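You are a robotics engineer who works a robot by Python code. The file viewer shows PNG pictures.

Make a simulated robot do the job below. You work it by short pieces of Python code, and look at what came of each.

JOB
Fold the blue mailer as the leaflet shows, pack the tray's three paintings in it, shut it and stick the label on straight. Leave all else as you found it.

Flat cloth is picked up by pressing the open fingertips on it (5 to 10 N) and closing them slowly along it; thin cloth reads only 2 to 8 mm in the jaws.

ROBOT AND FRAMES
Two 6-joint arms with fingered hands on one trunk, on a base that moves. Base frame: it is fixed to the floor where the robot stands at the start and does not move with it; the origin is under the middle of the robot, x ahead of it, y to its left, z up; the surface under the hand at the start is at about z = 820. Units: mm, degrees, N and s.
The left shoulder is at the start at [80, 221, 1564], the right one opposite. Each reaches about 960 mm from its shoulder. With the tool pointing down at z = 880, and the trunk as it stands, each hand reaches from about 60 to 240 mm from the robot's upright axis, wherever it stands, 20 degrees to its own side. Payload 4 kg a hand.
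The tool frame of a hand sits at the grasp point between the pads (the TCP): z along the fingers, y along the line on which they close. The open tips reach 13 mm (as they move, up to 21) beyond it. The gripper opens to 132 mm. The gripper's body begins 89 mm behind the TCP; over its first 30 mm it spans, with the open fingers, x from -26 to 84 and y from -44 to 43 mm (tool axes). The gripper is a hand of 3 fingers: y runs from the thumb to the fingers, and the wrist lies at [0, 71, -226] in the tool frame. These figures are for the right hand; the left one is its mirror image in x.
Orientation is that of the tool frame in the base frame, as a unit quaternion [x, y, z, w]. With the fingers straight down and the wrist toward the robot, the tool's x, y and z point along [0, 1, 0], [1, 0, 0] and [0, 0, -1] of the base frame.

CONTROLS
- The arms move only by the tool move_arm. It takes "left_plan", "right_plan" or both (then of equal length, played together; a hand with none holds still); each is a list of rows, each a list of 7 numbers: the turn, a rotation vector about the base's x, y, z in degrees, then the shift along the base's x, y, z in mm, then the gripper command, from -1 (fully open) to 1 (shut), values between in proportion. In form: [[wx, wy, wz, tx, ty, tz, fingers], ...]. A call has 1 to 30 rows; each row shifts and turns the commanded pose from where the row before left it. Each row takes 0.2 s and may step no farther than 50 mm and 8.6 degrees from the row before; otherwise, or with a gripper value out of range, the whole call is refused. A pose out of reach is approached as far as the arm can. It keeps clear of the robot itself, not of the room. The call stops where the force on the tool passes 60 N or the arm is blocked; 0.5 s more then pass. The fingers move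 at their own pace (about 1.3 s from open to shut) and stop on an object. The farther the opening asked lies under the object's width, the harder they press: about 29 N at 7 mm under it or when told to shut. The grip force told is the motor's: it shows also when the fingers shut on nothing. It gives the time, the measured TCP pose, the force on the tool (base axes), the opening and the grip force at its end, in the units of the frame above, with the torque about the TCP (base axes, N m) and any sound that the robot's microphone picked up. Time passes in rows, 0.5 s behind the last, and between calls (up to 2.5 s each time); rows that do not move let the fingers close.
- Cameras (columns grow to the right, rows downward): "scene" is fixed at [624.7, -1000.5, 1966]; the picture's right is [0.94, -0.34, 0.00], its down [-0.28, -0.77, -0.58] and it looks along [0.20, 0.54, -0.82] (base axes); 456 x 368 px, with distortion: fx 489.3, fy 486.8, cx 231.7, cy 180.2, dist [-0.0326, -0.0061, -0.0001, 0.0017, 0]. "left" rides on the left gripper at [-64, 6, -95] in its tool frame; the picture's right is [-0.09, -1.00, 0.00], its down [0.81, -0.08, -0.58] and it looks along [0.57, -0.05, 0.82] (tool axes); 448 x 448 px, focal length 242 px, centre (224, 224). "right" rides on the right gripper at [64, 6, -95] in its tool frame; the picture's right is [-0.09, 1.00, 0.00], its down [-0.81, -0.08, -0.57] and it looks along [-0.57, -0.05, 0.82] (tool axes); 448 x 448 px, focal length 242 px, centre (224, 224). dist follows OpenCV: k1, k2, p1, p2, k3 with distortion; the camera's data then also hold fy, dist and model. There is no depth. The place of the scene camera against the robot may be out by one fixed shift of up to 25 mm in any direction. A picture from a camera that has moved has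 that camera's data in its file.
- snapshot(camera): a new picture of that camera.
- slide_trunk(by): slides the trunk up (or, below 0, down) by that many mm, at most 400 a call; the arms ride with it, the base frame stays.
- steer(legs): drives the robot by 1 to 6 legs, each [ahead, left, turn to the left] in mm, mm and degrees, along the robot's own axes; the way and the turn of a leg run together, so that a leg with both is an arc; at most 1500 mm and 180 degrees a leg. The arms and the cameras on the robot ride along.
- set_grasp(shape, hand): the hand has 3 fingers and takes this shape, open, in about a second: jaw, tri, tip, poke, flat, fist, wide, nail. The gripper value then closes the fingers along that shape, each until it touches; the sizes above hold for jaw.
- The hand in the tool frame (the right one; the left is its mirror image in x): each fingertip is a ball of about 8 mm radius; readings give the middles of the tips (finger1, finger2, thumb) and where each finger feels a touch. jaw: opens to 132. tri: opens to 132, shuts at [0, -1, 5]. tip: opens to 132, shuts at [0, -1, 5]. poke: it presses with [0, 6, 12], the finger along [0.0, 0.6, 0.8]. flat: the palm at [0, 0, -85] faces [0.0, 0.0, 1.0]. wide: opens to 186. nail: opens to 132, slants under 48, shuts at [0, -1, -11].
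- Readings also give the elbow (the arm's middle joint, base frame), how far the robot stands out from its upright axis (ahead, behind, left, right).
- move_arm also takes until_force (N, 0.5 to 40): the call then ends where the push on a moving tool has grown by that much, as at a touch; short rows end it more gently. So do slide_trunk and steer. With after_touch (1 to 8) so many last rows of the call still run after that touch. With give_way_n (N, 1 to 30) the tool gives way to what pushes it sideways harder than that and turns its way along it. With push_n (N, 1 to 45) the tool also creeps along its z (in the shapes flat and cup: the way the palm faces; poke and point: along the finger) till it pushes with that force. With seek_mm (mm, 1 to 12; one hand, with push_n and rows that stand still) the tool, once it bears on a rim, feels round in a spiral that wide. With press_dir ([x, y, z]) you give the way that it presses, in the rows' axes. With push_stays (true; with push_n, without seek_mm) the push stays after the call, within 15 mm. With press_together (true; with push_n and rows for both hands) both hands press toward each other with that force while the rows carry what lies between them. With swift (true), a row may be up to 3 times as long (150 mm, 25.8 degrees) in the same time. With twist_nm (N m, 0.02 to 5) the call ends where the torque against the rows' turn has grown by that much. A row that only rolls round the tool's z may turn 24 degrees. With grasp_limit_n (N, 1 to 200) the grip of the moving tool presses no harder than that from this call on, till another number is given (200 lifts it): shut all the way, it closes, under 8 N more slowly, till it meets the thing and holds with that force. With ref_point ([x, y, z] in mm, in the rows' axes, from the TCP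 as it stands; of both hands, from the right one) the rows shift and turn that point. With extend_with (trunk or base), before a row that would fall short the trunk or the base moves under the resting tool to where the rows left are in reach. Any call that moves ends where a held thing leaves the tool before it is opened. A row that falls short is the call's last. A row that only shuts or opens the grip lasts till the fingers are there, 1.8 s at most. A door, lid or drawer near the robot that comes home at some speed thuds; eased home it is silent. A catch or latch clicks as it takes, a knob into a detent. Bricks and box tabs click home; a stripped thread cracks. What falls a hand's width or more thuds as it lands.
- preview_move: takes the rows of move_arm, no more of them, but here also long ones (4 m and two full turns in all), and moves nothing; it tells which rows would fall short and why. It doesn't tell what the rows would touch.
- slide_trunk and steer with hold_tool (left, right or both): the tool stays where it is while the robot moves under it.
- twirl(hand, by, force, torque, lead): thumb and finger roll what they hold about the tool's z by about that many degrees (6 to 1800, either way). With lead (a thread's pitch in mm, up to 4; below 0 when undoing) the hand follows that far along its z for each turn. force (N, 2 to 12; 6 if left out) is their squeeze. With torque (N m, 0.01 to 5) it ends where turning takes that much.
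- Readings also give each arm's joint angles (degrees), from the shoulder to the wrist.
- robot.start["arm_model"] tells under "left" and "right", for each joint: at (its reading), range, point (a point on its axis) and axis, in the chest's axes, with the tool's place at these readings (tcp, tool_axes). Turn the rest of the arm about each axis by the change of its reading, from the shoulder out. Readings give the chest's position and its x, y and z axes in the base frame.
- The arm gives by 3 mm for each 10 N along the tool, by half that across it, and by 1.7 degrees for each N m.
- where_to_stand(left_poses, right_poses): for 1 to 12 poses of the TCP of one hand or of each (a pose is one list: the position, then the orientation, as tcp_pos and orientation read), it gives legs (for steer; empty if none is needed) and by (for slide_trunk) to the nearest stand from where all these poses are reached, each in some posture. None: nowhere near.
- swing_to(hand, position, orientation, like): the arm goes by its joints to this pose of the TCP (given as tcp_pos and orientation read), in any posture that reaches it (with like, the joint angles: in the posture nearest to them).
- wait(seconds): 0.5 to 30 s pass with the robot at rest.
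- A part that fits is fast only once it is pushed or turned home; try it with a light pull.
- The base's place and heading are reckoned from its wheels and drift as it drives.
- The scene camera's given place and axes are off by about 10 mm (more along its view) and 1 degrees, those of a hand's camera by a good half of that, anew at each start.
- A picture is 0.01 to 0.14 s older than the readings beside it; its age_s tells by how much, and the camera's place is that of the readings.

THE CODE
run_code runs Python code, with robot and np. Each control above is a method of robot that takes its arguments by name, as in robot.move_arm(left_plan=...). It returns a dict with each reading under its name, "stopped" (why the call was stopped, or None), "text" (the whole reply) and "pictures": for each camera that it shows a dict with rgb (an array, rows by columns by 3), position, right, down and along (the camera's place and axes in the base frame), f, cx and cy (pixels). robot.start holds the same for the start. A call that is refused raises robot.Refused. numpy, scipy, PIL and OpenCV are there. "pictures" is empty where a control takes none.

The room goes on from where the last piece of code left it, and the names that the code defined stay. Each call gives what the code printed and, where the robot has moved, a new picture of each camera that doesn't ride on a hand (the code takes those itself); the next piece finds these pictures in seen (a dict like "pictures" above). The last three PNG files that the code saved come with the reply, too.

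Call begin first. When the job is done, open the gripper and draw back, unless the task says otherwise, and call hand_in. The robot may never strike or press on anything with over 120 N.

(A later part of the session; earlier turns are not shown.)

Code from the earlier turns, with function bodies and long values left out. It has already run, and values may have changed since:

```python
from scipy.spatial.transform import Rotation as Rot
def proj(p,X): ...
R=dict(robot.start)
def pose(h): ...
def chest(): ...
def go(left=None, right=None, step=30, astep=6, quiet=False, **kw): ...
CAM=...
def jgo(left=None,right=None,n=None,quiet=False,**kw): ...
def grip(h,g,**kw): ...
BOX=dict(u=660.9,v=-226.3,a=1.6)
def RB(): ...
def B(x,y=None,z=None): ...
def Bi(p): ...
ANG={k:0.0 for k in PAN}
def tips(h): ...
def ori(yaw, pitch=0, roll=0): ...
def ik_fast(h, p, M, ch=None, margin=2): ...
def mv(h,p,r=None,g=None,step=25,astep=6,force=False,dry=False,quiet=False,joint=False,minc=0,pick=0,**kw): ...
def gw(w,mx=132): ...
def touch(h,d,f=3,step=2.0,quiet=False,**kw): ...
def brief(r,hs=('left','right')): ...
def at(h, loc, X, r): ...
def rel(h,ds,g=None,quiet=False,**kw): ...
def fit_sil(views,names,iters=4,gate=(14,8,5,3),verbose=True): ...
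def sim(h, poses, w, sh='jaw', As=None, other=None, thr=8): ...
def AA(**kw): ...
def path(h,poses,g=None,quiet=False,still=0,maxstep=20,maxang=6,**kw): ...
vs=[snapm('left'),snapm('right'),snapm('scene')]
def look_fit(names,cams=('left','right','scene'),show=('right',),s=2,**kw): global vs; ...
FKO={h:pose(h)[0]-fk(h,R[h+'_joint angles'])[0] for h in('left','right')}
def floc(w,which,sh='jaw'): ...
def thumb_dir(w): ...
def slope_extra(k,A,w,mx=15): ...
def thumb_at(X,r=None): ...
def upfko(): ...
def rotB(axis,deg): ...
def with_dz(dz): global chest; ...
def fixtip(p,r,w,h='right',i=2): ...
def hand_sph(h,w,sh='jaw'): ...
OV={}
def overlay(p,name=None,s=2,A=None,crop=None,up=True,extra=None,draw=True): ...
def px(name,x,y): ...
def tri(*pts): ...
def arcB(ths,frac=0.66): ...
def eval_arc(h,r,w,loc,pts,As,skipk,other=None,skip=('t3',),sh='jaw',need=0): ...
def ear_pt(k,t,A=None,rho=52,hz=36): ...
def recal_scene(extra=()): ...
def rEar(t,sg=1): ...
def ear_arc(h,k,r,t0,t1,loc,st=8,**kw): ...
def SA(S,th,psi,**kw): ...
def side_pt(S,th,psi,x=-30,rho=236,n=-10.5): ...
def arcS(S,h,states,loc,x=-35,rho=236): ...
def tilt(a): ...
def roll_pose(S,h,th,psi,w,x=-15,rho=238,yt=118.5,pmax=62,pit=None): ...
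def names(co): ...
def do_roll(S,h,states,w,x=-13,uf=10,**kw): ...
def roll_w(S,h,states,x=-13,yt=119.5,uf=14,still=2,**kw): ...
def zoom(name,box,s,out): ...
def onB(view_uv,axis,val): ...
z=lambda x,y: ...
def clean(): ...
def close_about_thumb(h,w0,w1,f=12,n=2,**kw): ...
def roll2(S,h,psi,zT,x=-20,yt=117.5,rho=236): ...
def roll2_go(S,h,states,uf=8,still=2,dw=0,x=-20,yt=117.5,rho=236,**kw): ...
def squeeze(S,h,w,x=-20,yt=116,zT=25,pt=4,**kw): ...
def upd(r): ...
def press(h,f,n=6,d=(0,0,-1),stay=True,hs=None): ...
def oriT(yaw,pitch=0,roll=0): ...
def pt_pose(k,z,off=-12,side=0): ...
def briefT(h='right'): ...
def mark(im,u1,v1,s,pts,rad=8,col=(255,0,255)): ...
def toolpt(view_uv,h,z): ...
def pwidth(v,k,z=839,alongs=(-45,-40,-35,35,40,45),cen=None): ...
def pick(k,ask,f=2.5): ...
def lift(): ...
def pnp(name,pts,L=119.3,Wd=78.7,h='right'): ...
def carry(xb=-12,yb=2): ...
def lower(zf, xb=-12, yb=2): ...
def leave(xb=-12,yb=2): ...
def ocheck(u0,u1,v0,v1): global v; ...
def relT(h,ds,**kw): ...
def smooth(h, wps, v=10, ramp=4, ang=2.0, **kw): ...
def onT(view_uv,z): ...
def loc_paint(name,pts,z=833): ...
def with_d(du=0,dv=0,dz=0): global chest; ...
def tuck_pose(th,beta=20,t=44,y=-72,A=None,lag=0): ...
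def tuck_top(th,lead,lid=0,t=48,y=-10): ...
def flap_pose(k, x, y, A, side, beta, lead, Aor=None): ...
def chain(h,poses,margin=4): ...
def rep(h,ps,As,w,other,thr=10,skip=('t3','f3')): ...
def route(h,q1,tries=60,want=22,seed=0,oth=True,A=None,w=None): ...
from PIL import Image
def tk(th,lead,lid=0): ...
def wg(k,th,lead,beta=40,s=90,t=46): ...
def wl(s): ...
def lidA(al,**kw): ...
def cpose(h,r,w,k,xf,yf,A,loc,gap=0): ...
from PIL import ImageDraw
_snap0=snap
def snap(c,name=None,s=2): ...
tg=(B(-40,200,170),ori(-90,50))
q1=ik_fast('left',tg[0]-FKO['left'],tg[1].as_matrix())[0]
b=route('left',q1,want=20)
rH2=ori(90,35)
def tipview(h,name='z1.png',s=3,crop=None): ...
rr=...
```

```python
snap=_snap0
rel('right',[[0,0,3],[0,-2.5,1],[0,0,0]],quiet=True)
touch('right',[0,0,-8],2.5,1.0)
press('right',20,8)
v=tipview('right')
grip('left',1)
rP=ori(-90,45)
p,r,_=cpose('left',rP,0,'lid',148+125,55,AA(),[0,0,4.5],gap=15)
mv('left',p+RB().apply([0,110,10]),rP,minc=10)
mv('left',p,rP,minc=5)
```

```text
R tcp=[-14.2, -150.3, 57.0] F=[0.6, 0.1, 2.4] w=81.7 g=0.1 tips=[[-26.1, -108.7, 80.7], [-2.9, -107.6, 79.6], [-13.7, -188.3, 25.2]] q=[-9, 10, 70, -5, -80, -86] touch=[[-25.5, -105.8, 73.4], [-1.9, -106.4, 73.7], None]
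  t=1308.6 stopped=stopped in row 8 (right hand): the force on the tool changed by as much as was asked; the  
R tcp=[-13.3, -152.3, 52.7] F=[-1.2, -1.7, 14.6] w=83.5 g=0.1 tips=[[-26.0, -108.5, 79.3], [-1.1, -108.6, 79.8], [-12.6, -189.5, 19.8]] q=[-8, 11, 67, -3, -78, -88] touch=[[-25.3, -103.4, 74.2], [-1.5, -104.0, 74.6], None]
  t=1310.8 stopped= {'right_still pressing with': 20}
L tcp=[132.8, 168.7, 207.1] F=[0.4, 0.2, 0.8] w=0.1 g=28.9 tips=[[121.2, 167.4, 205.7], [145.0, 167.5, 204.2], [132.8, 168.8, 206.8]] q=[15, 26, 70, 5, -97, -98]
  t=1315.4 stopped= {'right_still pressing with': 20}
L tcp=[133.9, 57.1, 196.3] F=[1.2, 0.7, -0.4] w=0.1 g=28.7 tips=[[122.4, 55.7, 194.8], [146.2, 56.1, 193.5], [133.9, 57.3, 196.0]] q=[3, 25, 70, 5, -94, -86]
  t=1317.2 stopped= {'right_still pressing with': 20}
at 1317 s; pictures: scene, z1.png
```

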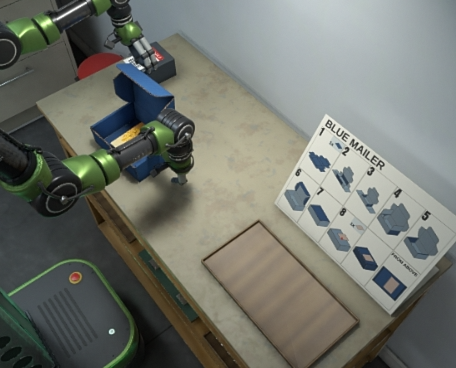

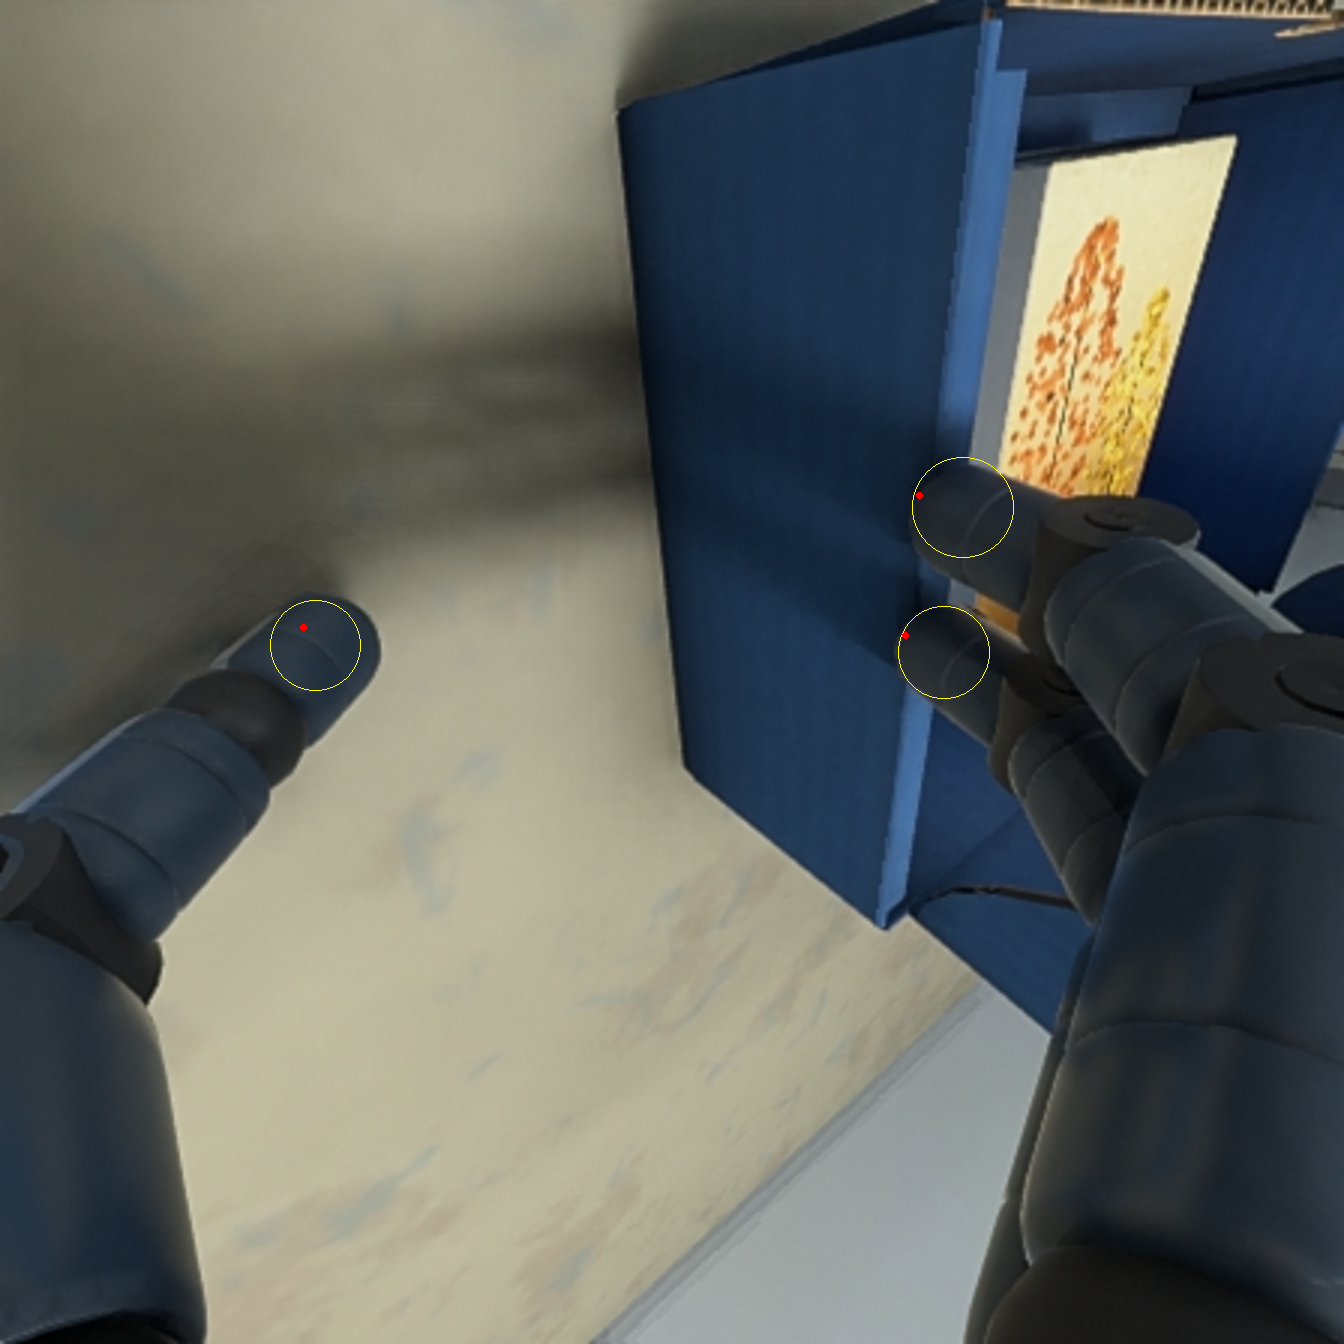

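```python
brief(upd(robot.wait(seconds=0.5)),['right'])
rel('right',[[0,0,4]]*3+[[0,0,0]])
t_=Bi(tips('right'))[:2].mean(0); print(t_)
```

```text
R tcp=[-12.7, -149.9, 54.9] F=[-1.9, 3.7, 19.5] w=80.5 g=0.0 tips=[[-24.2, -108.4, 79.2], [-0.4, -107.5, 78.9], [-12.1, -187.0, 22.1]] q=[-9, 11, 68, -3, -79, -87] touch=[[-23.7, -102.9, 73.9], [-2.6, -104.3, 74.0], None]
  t=1317.7 stopped= {'right_still pressing with': 20}
R tcp=[-15.3, -150.4, 59.7] F=[-0.5, -1.1, 0.5] w=76.2 g=0.0 tips=[[-26.6, -114.3, 80.0], [-2.9, -108.8, 82.0], [-15.1, -188.3, 27.7]] q=[-9, 10, 70, -5, -81, -86] touch=[[-22.1, -108.1, 71.7], None, None]
  t=1319.1 stopped= 
[ -14.72283825 -111.54405066   80.97388669]
at 1319 s; pictures: scene
```

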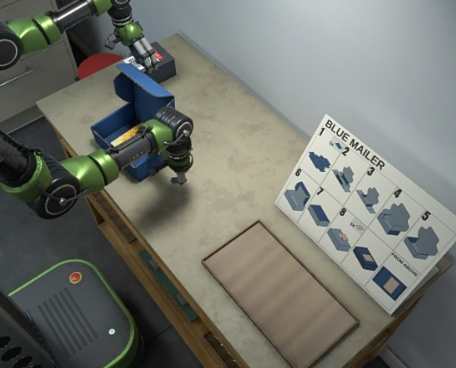

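```python
rel('right',[[0,-0.5,4]]*4+[[0,0,0]]*2)
look_fit(['u','v','a'],show=('right','left'))
```

```text
R tcp=[-14.7, -153.1, 76.5] F=[0.1, -0.1, 0.4] w=80.3 g=0.0 tips=[[-26.7, -111.6, 100.2], [-2.4, -111.4, 98.6], [-14.4, -191.1, 44.6]] q=[-9, 10, 74, -5, -84, -87]
  t=1320.5 stopped= 
fit {'u': 633.6, 'v': -218.3, 'a': 4.6} n [46, 137, 115] rms 1.1
at 1321 s; pictures: scene, l.png, r.png
```

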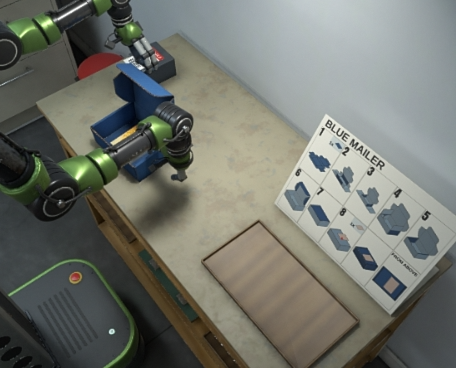

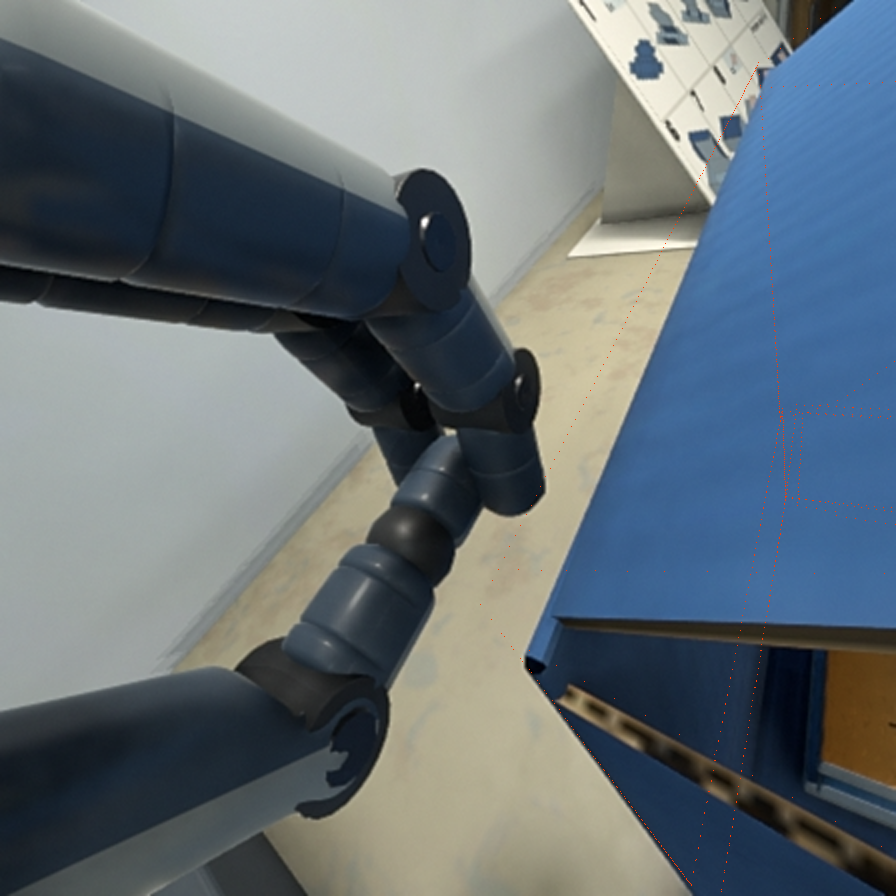

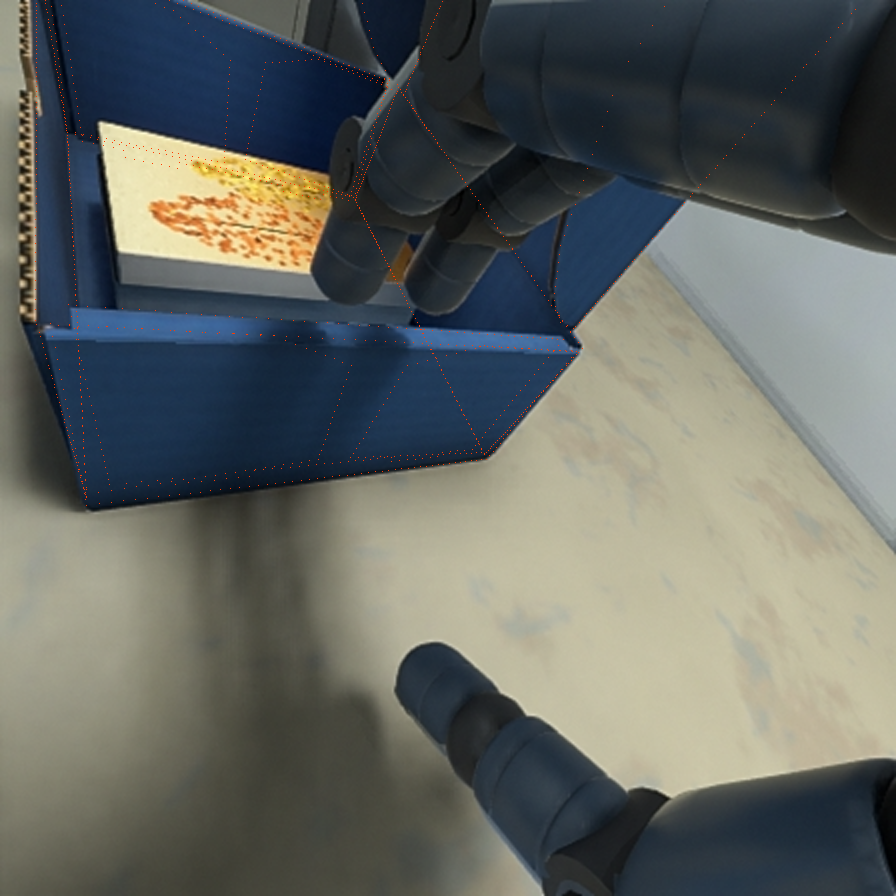

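```python
ANG['lid']=1; ANG['back']=86.5
pH2=at('right',floc(10,'f'),[-45,-103,82],rH2)
sim('right',[(pH2,rH2)]*4,10,As=[lidA(a,wingR=86) for a in (65,60,55,50)],thr=15)
go(right=(at('right',floc(10,'f'),[-45,-103,100],rH2),rH2,gw(10)),step=8)
grip('right',gw(10))
touch('right',[0,0,-24],2.5,1.2)
v=tipview('right')
```

```text
0 [ -45. -115.   79.] [-15   5  80  -5 -86 -81] {'feR': (2.5, 'f3'), 'sideR': (0.7, 'f3'), 'brR': (-0.8, 'f3'), 'inR': (-0.8, 'f3'), 'wingR': (2.5, 'f1')}
1 [ -45. -115.   79.] [-15   5  80  -5 -86 -81] {'feR': (2.5, 'f3'), 'sideR': (0.7, 'f3'), 'brR': (-0.8, 'f3'), 'inR': (-0.8, 'f3'), 'wingR': (-7.0, 'f1')}
2 [ -45. -115.   79.] [-15   5  80  -5 -86 -81] {'feR': (2.5, 'f3'), 'sideR': (0.7, 'f3'), 'brR': (-0.8, 'f3'), 'inR': (-0.8, 'f3'), 'wingR': (-10.0, 'f2')}
3 [ -45. -115.   79.] [-15   5  80  -5 -86 -81] {'feR': (2.5, 'f3'), 'sideR': (0.7, 'f3'), 'brR': (-0.8, 'f3'), 'inR': (-0.8, 'f3'), 'wingR': (-9.3, 'f2')}
R tcp=[-44.3, -114.6, 95.6] F=[0.4, 0.0, -0.1] w=10.8 g=0.0 tips=[[-56.5, -102.7, 99.2], [-32.9, -101.7, 97.9], [-44.0, -122.4, 86.6]] q=[-15, 4, 84, -5, -89, -82]
  t=1322.5 stopped= 
R tcp=[-44.6, -114.8, 78.6] F=[0.1, -0.1, 0.4] w=10.1 g=0.1 tips=[[-56.9, -101.7, 82.3], [-33.3, -100.7, 81.6], [-44.5, -124.3, 67.7]] q=[-15, 5, 80, -5, -86, -81] touch=[[-57.3, -101.4, 74.5], [-34.2, -101.8, 74.9], None]
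  t=1327.4 stopped=stopped in row 20 (right hand): the force on the tool changed by as much as was asked; the
at 1327 s; pictures: scene, z1.png
```

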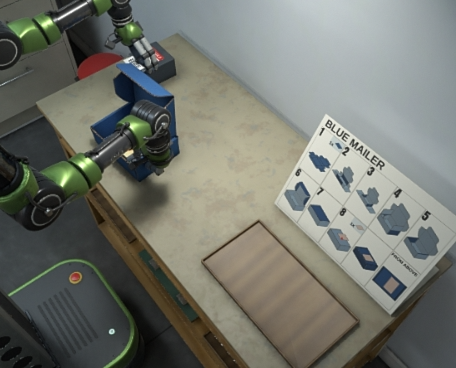

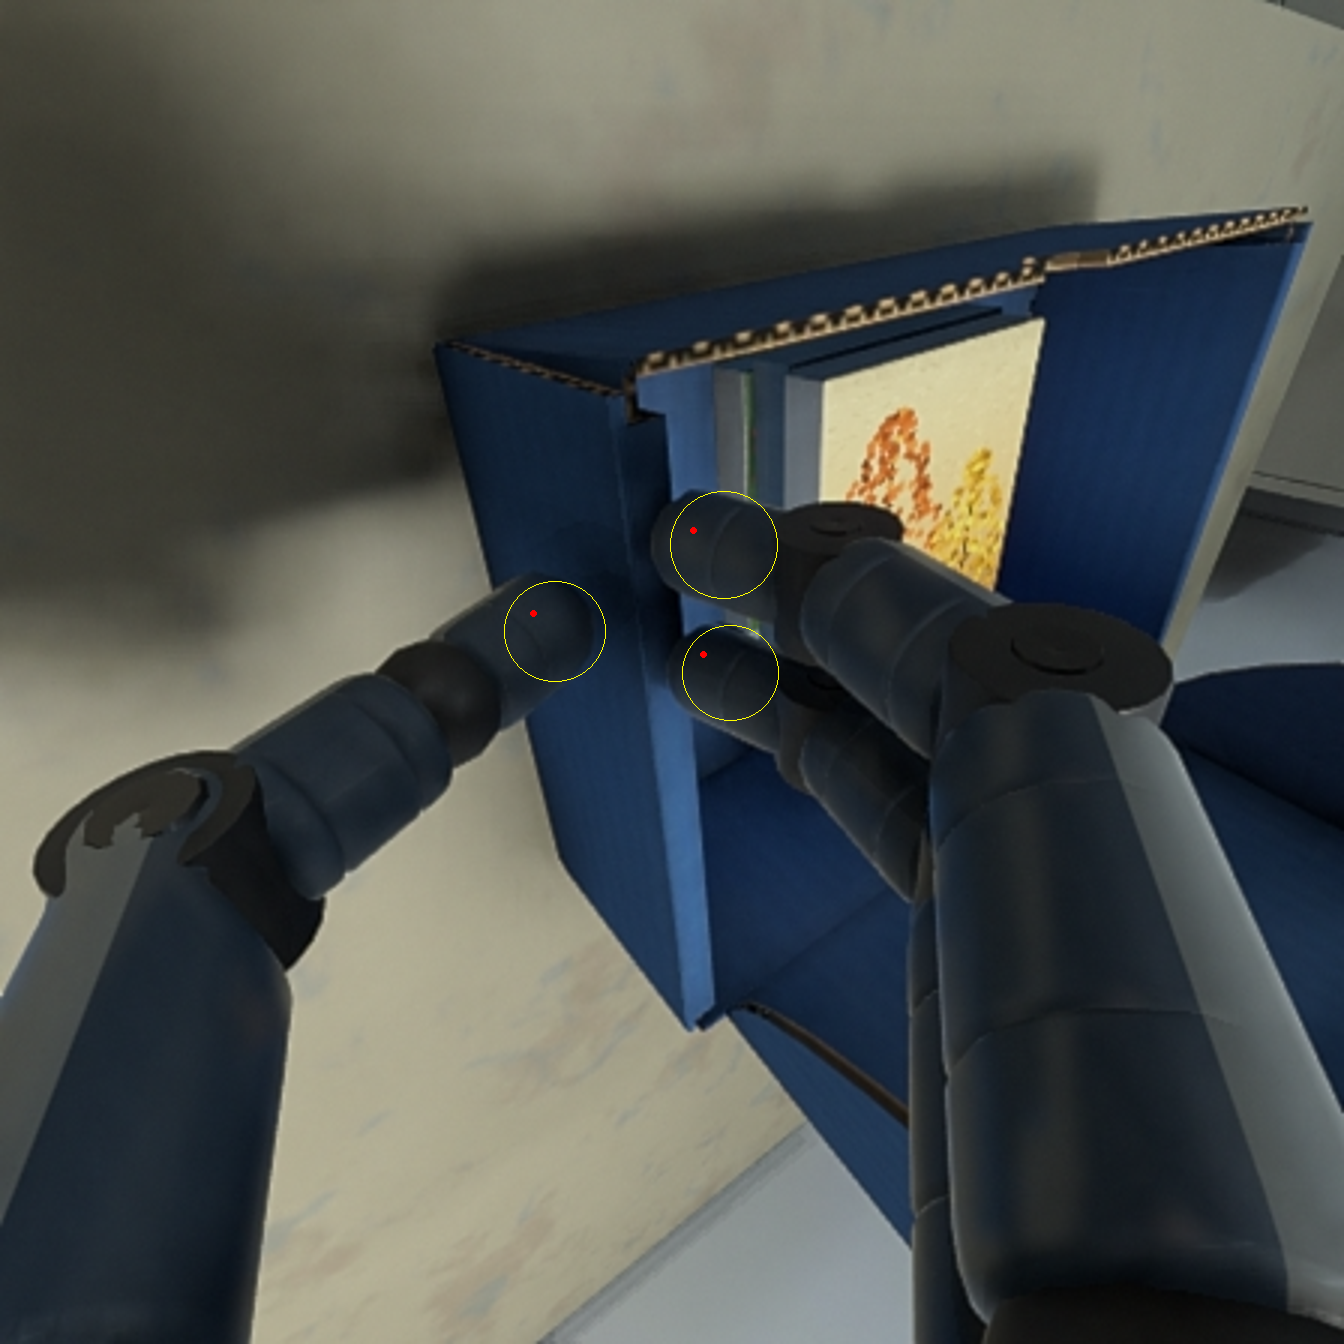

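```python
rH3=ori(90,54)
pH3=at('right',floc(26,'f'),[-45,-105,82],rH3)
sim('right',[(pH3,rH3)]*4,26,As=[lidA(a,wingR=86) for a in (60,55,50,45)],thr=15)
rel('right',[[0,0,4]]*3,quiet=True)
go(right=(at('right',floc(26,'f'),[-45,-105,96],rH3),rH3,gw(26)),step=5,astep=3)
touch('right',[0,0,-20],2.5,1.2)
v=tipview('right')
```

```text
0 [ -45. -120.   69.] [ -4   6  71  14 -78 -94] {'feR': (2.4, 'f3'), 'sideR': (-0.1, 'f3'), 'brR': (-0.8, 'f3'), 'inR': (-0.4, 'f3'), 'wingR': (8.8, 'f2')}
1 [ -45. -120.   69.] [ -4   6  71  14 -78 -94] {'feR': (2.4, 'f3'), 'sideR': (-0.1, 'f3'), 'brR': (-0.8, 'f3'), 'inR': (-0.4, 'f3'), 'wingR': (2.3, 'f2')}
2 [ -45. -120.   69.] [ -4   6  71  14 -78 -94] {'feR': (2.4, 'f3'), 'sideR': (-0.1, 'f3'), 'brR': (-0.8, 'f3'), 'inR': (-0.4, 'f3'), 'wingR': (-3.9, 'f2')}
3 [ -45. -120.   69.] [ -4   6  71  14 -78 -94] {'feR': (2.4, 'f3'), 'sideR': (-0.1, 'f3'), 'brR': (-0.8, 'f3'), 'inR': (-0.4, 'f3'), 'wingR': (-5.8, 'f2')}
R tcp=[-47.5, -118.3, 82.9] F=[0.5, 0.1, -0.8] w=25.2 g=0.0 tips=[[-58.8, -101.6, 97.3], [-35.1, -101.7, 96.0], [-47.5, -127.9, 62.7]] q=[-4, 4, 76, 14, -80, -93]
  t=1330.4 stopped= 
R tcp=[-45.9, -120.0, 67.3] F=[0.6, -1.3, 1.0] w=25.2 g=0.1 tips=[[-57.8, -102.7, 81.3], [-33.7, -102.1, 81.8], [-45.9, -129.6, 47.1]] q=[-4, 5, 72, 14, -78, -94] touch=[[-57.0, -102.9, 73.9], [-34.0, -102.6, 74.2], None]
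  t=1334.1 stopped=stopped in row 16 (right hand): the force on the tool changed by as much as was asked; the
at 1334 s; pictures: scene, z1.png
```

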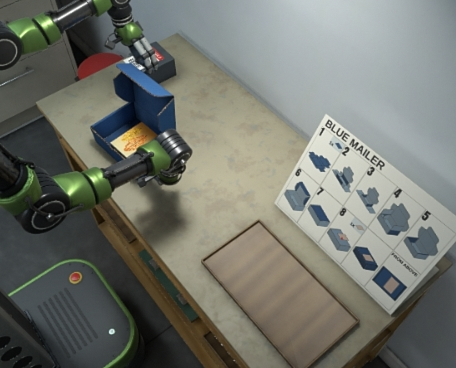

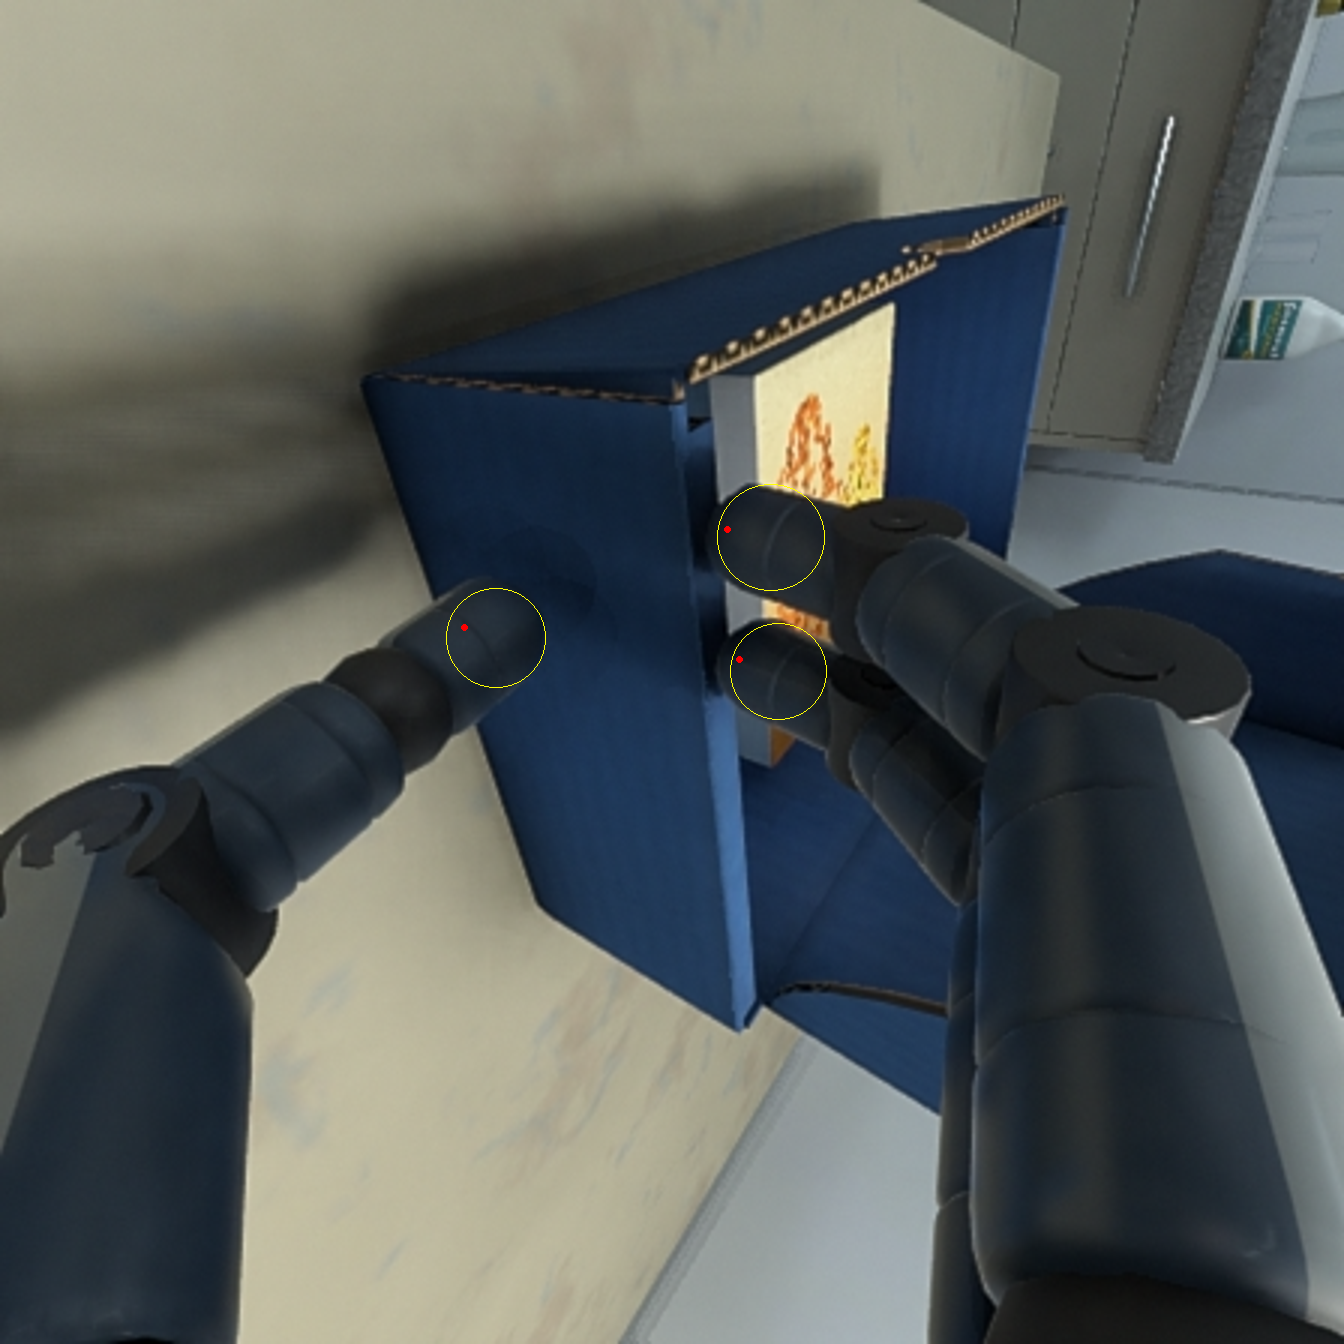

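```python
rel('right',[[0,0,3],[0,-2.2,0],[0,0,0]],quiet=True)
touch('right',[0,0,-7],2.5,1.0)
press('right',12,6)
def lp(al,s=125,gap=0,y=50,back=None):
    A=lidA(al) if back is None else lidA(al,back=back)
    return cpose('left',rP,0,'lid',148+s,y,A,[0,0,4.5],gap)[:2]
path('left',[lp(92,gap=3)],maxstep=5,quiet=True)
for a0,a1 in ((92,76),(76,62)):
    rr=path('left',[lp(a,125-(92-a)*0.1) for a in np.linspace(a0,a1,6)[1:]],maxstep=4,still=2)
    if np.linalg.norm(rr['left_force'])>8: break
ANG['lid']=180-a1-ANG['back']
look_fit(['lid'],show=('left','right','scene'))
```

```text
R tcp=[-46.4, -121.2, 66.4] F=[-0.3, -0.3, 2.6] w=25.4 g=0.0 tips=[[-58.0, -104.1, 80.0], [-34.3, -104.1, 81.4], [-46.3, -130.7, 46.2]] q=[-4, 6, 71, 14, -78, -94] touch=[[-57.1, -104.0, 74.4], [-34.4, -104.3, 74.0], None]
  t=1337.0 stopped=stopped in row 7 (right hand): the force on the tool changed by as much as was asked; the  
R tcp=[-45.7, -121.5, 64.6] F=[-0.2, -0.9, 8.4] w=26.9 g=0.1 tips=[[-57.8, -103.6, 80.5], [-34.1, -104.0, 81.2], [-45.6, -130.9, 44.3]] q=[-4, 6, 70, 15, -77, -95] touch=[[-57.1, -103.2, 74.0], [-34.1, -103.6, 73.7], None]
  t=1338.8 stopped= {'right_still pressing with': 12}
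L tcp=[71.6, 51.6, 202.0] F=[1.1, 0.2, 0.1] w=0.1 g=28.9 tips=[[60.4, 51.0, 200.3], [83.8, 50.8, 199.2], [71.6, 51.8, 201.7]] q=[2, 15, 86, 5, -100, -85]
  t=1344.1 stopped= {'right_still pressing with': 12}
L tcp=[40.1, 53.1, 193.3] F=[1.7, 0.8, 1.0] w=0.1 g=29.1 tips=[[28.9, 52.5, 191.7], [52.3, 52.2, 190.4], [40.0, 53.3, 193.0]] q=[2, 10, 90, 5, -100, -85]
  t=1346.6 stopped= {'right_still pressing with': 12}
fit {'lid': 30.9} n [26, 104, 122] rms 1.27
at 1347 s; pictures: scene, l.png, r.png, s.png
```

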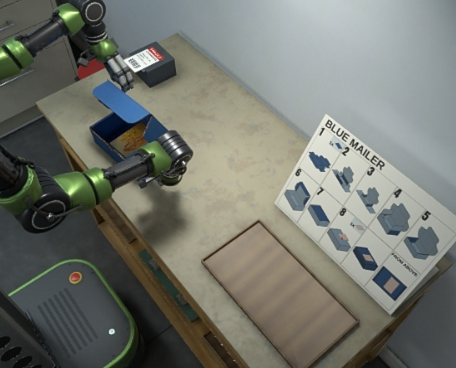

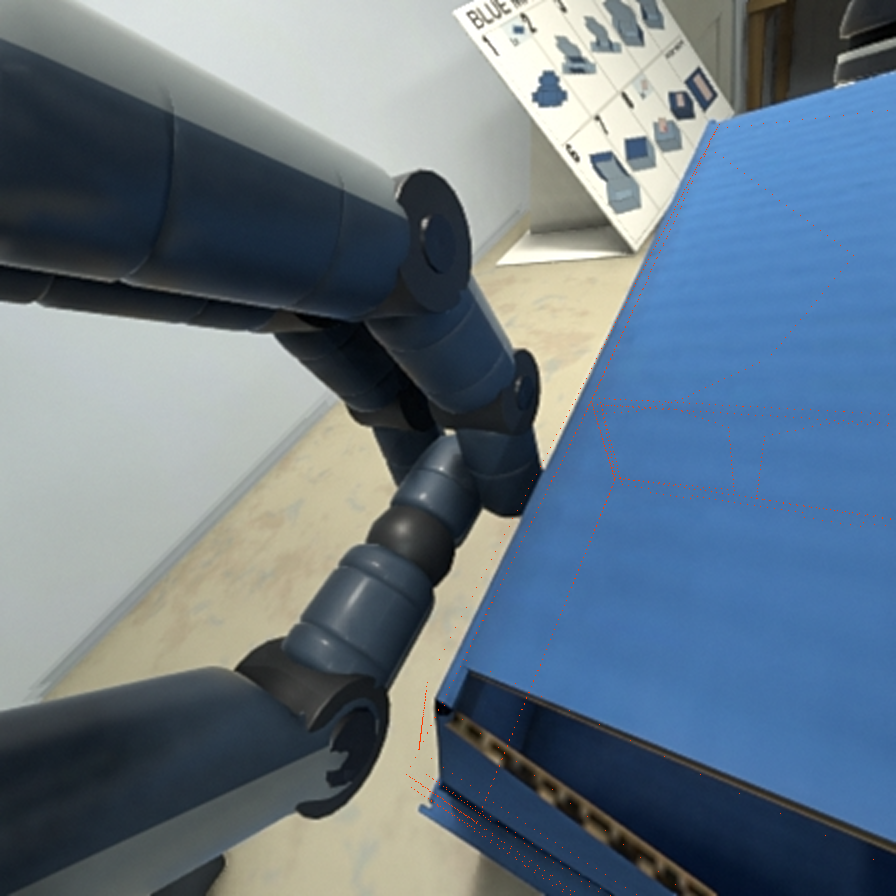

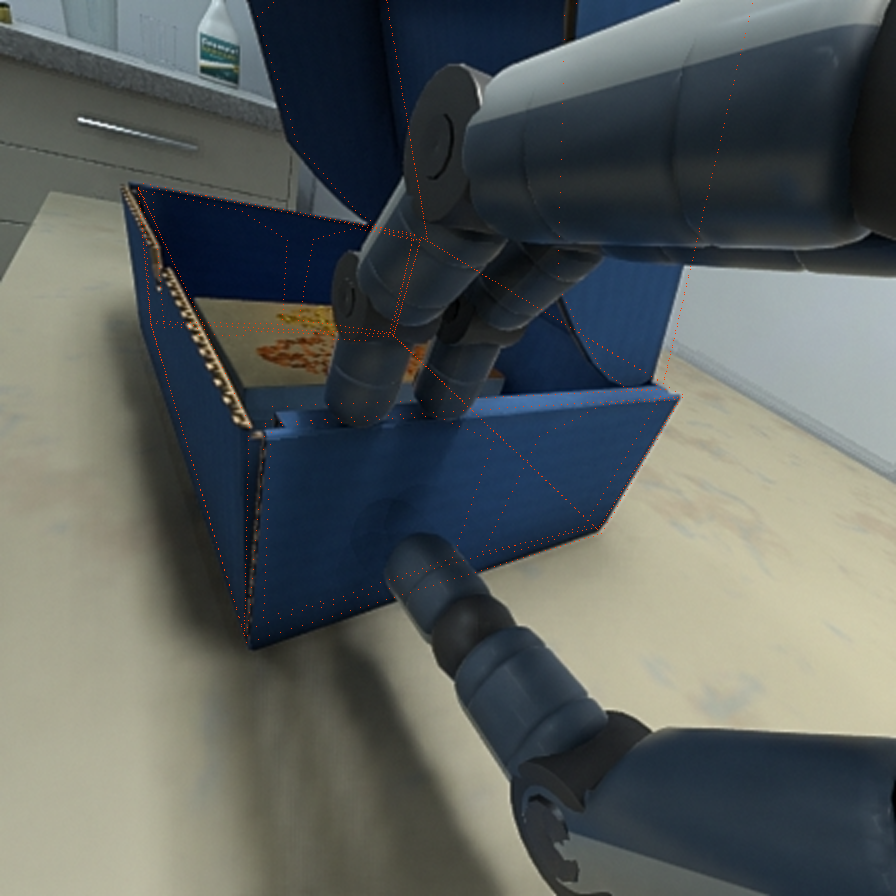

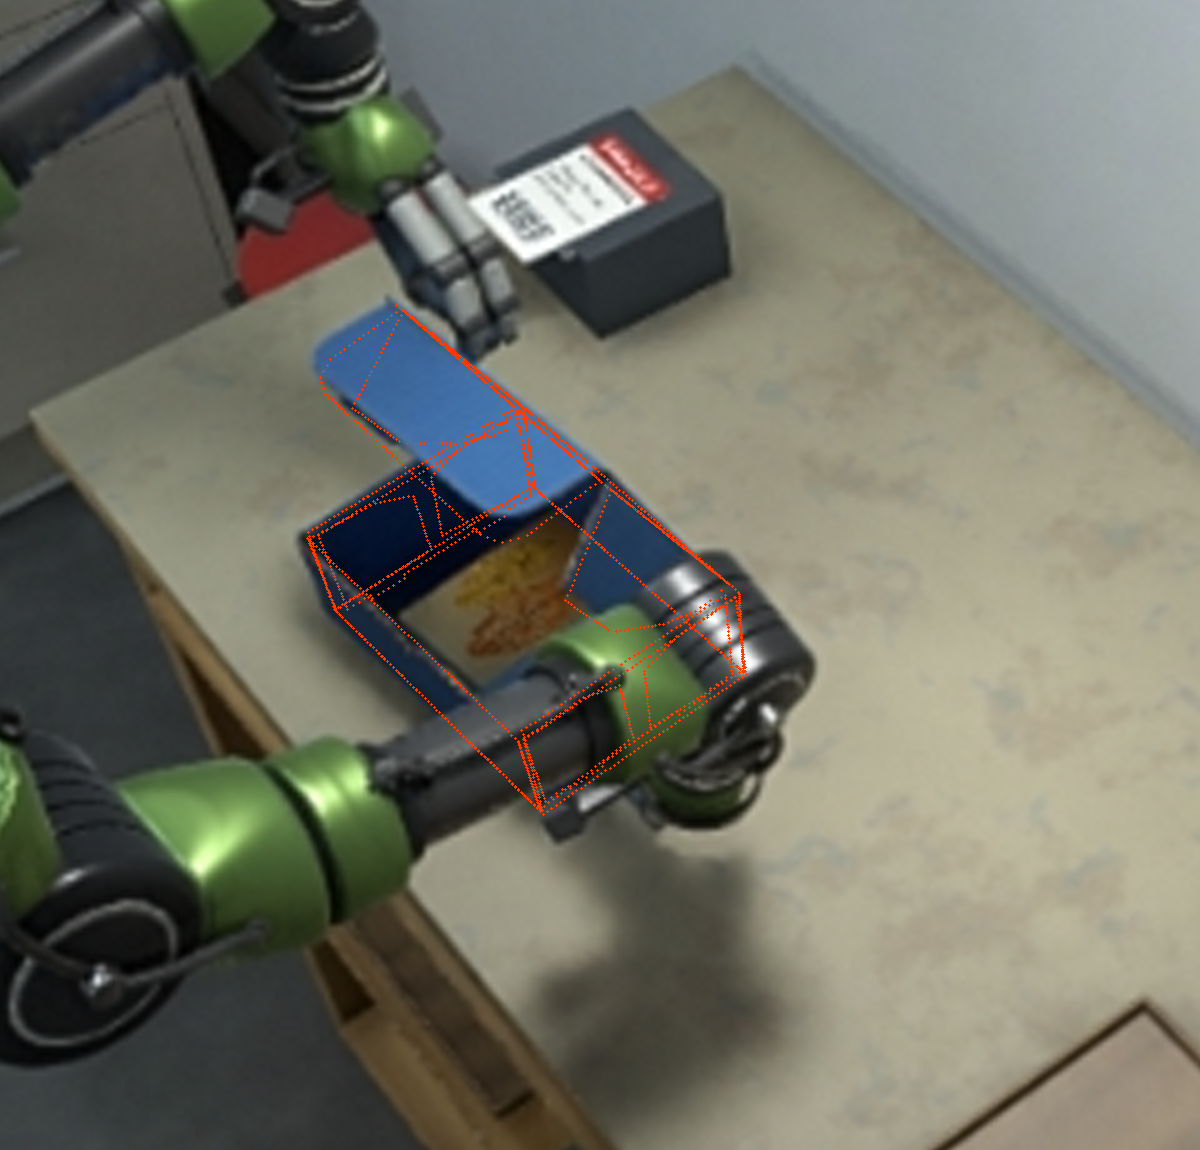

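```python
ANG['back']=90; ANG['lid']=27; ANG['tuck']=67
fit_sil(vs,['lid','back','tuck','u','v','a'])
p_now=pose('left')[0]; al0=180-ANG['back']-ANG['lid']; off=p_now-lp(al0,122)[0]; print(al0,RB().inv().apply(off))
def lp2(a,s): p,r=lp(a,s); return p+off,r
rr=path('left',[lp2(a,122-(al0-a)*0.2) for a in np.linspace(al0,57,3)[1:]],maxstep=4,still=1)
rel('right',[[0,0,3]]*3+[[0,-3,3]]*2+[[0,-10,2]]*5)
ANG['lid']=180-57-ANG['back']
look_fit(['lid','u','v','a'],show=('right','scene'))
brief(upd(robot.wait(seconds=0.5)))
```

```text
fit {'lid': 22.2, 'back': 91.9, 'tuck': 64.2, 'u': 631.1, 'v': -218.2, 'a': 6.1} n [110, 176, 138] rms 0.9
65.84906503615503 [ 2.26522837 -1.47213455 -1.76751741]
L tcp=[25.4, 53.6, 183.1] F=[1.5, 0.2, 1.8] w=0.1 g=28.6 tips=[[14.2, 53.3, 181.4], [37.6, 52.5, 180.3], [25.4, 53.8, 182.8]] q=[2, 6, 93, 5, -99, -85]
  t=1348.6 stopped= {'right_still pressing with': 12}
R tcp=[-48.6, -175.4, 86.5] F=[0.0, -0.7, -0.5] w=25.3 g=0.0 tips=[[-59.5, -159.1, 99.8], [-35.7, -158.8, 100.7], [-48.9, -184.9, 66.3]] q=[4, 5, 75, 14, -83, -101]
  t=1351.1 stopped= 
fit {'lid': 30.7, 'u': 628.8, 'v': -218.4, 'a': 6.5} n [79, 181, 152] rms 0.58
L tcp=[28.2, 52.2, 182.5] F=[1.1, 0.1, 0.9] w=0.1 g=29.2 tips=[[17.0, 51.9, 180.8], [40.4, 51.0, 179.7], [28.2, 52.4, 182.2]] q=[2, 6, 93, 5, -99, -85]
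R tcp=[-47.5, -175.0, 86.5] F=[0.2, -0.1, -0.0] w=25.3 g=0.0 tips=[[-58.2, -158.6, 99.7], [-34.5, -158.5, 100.7], [-47.8, -184.6, 66.3]] q=[4, 5, 75, 14, -83, -101]
  t=1351.6 stopped=
at 1352 s; pictures: scene, r.png, s.png
```

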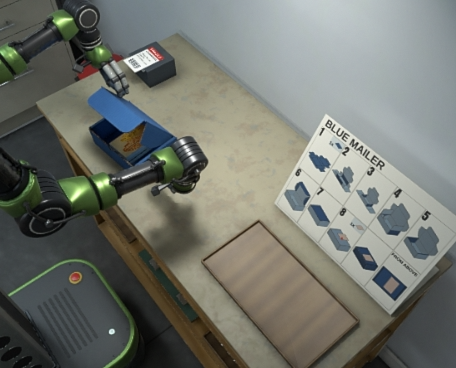

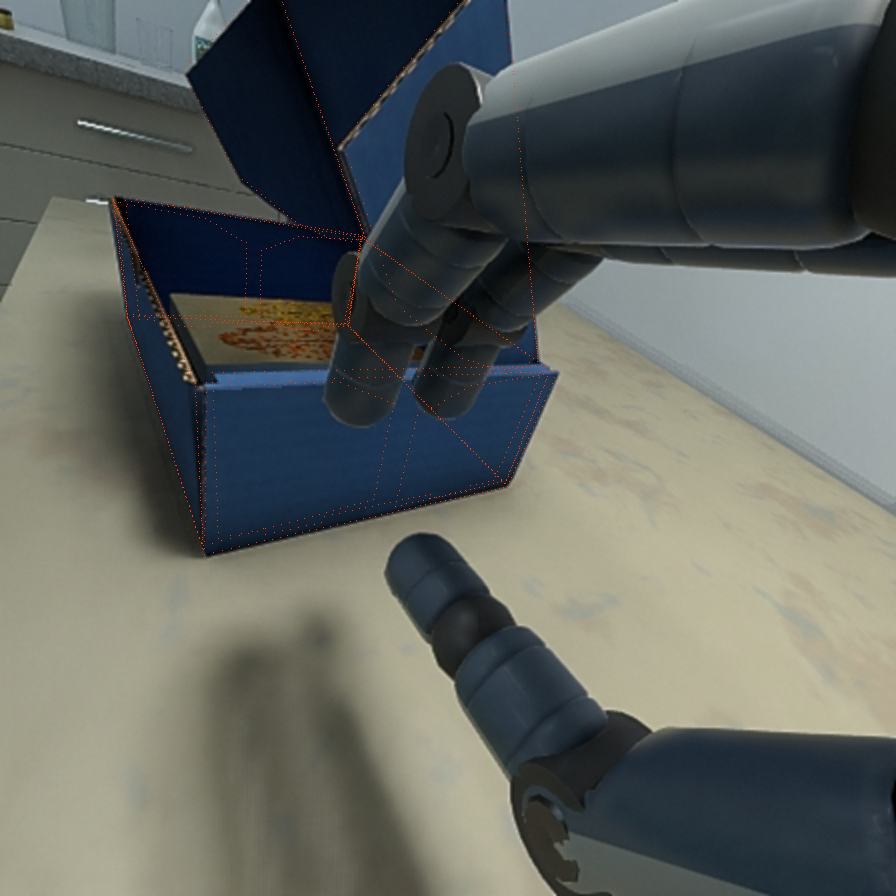

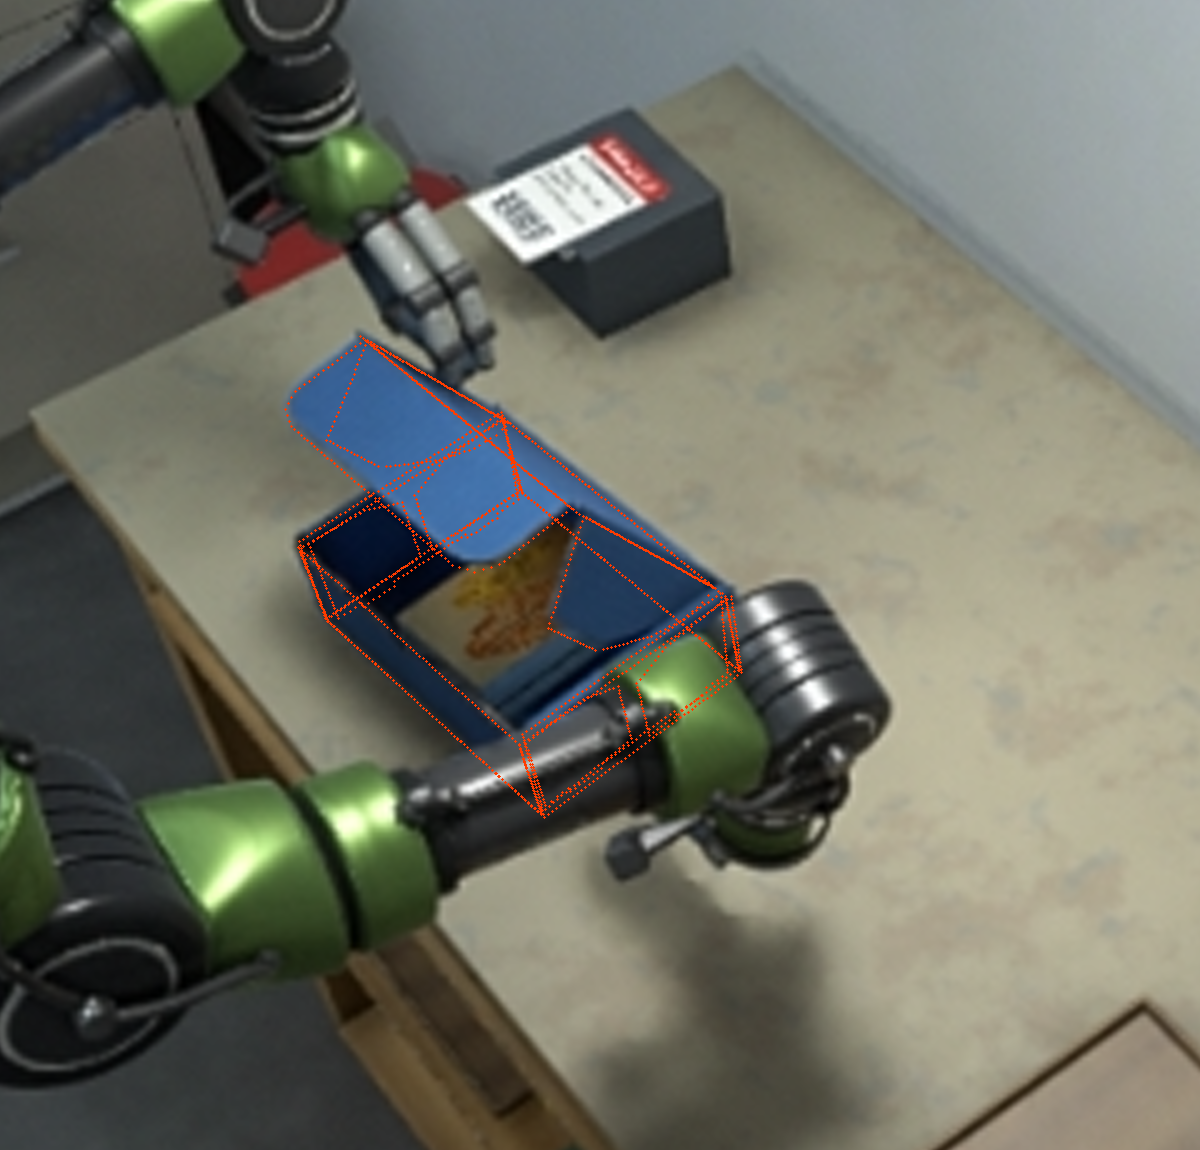

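```python
grip('right',-1)
al0=180-ANG['back']-ANG['lid']; p_now=pose('left')[0]; off=p_now-lp(al0,120)[0]; print(al0,RB().inv().apply(off).round(1))
def lp3(a):
    p,r=lp(a,120-(al0-a)*0.08); return p+off*max(0,(a-20)/(al0-20)),r
for a0,a1 in ((al0,42),(42,27)):
    rr=path('left',[lp3(a) for a in np.linspace(a0,a1,6)[1:]],maxstep=4,still=2)
    if np.linalg.norm(rr['left_force'])>8: break
ANG['lid']=180-a1-ANG['back']
look_fit(['lid','tuck','u','v','a'],show=('right','scene'))
```

```text
57.42979697636654 [ 3.7 -0.9 -4.1]
L tcp=[-1.8, 51.6, 166.0] F=[0.8, -0.7, 1.0] w=0.1 g=28.7 tips=[[-13.0, 51.4, 164.4], [10.3, 50.3, 163.2], [-1.8, 51.8, 165.7]] q=[2, 2, 95, 5, -97, -85]
  t=1355.3 stopped= 
L tcp=[-23.7, 52.7, 138.0] F=[1.3, -0.4, 1.4] w=0.1 g=4.7 tips=[[-35.9, 48.2, 136.9], [-12.4, 49.6, 134.2], [-24.3, 54.1, 134.3]] q=[2, -1, 95, 5, -93, -85]
  t=1358.0 stopped= 
fit {'lid': 60.3, 'tuck': 66.3, 'u': 618.1, 'v': -218.0, 'a': 9.9} n [58, 221, 112] rms 1.12
at 1359 s; pictures: scene, r.png, s.png
```

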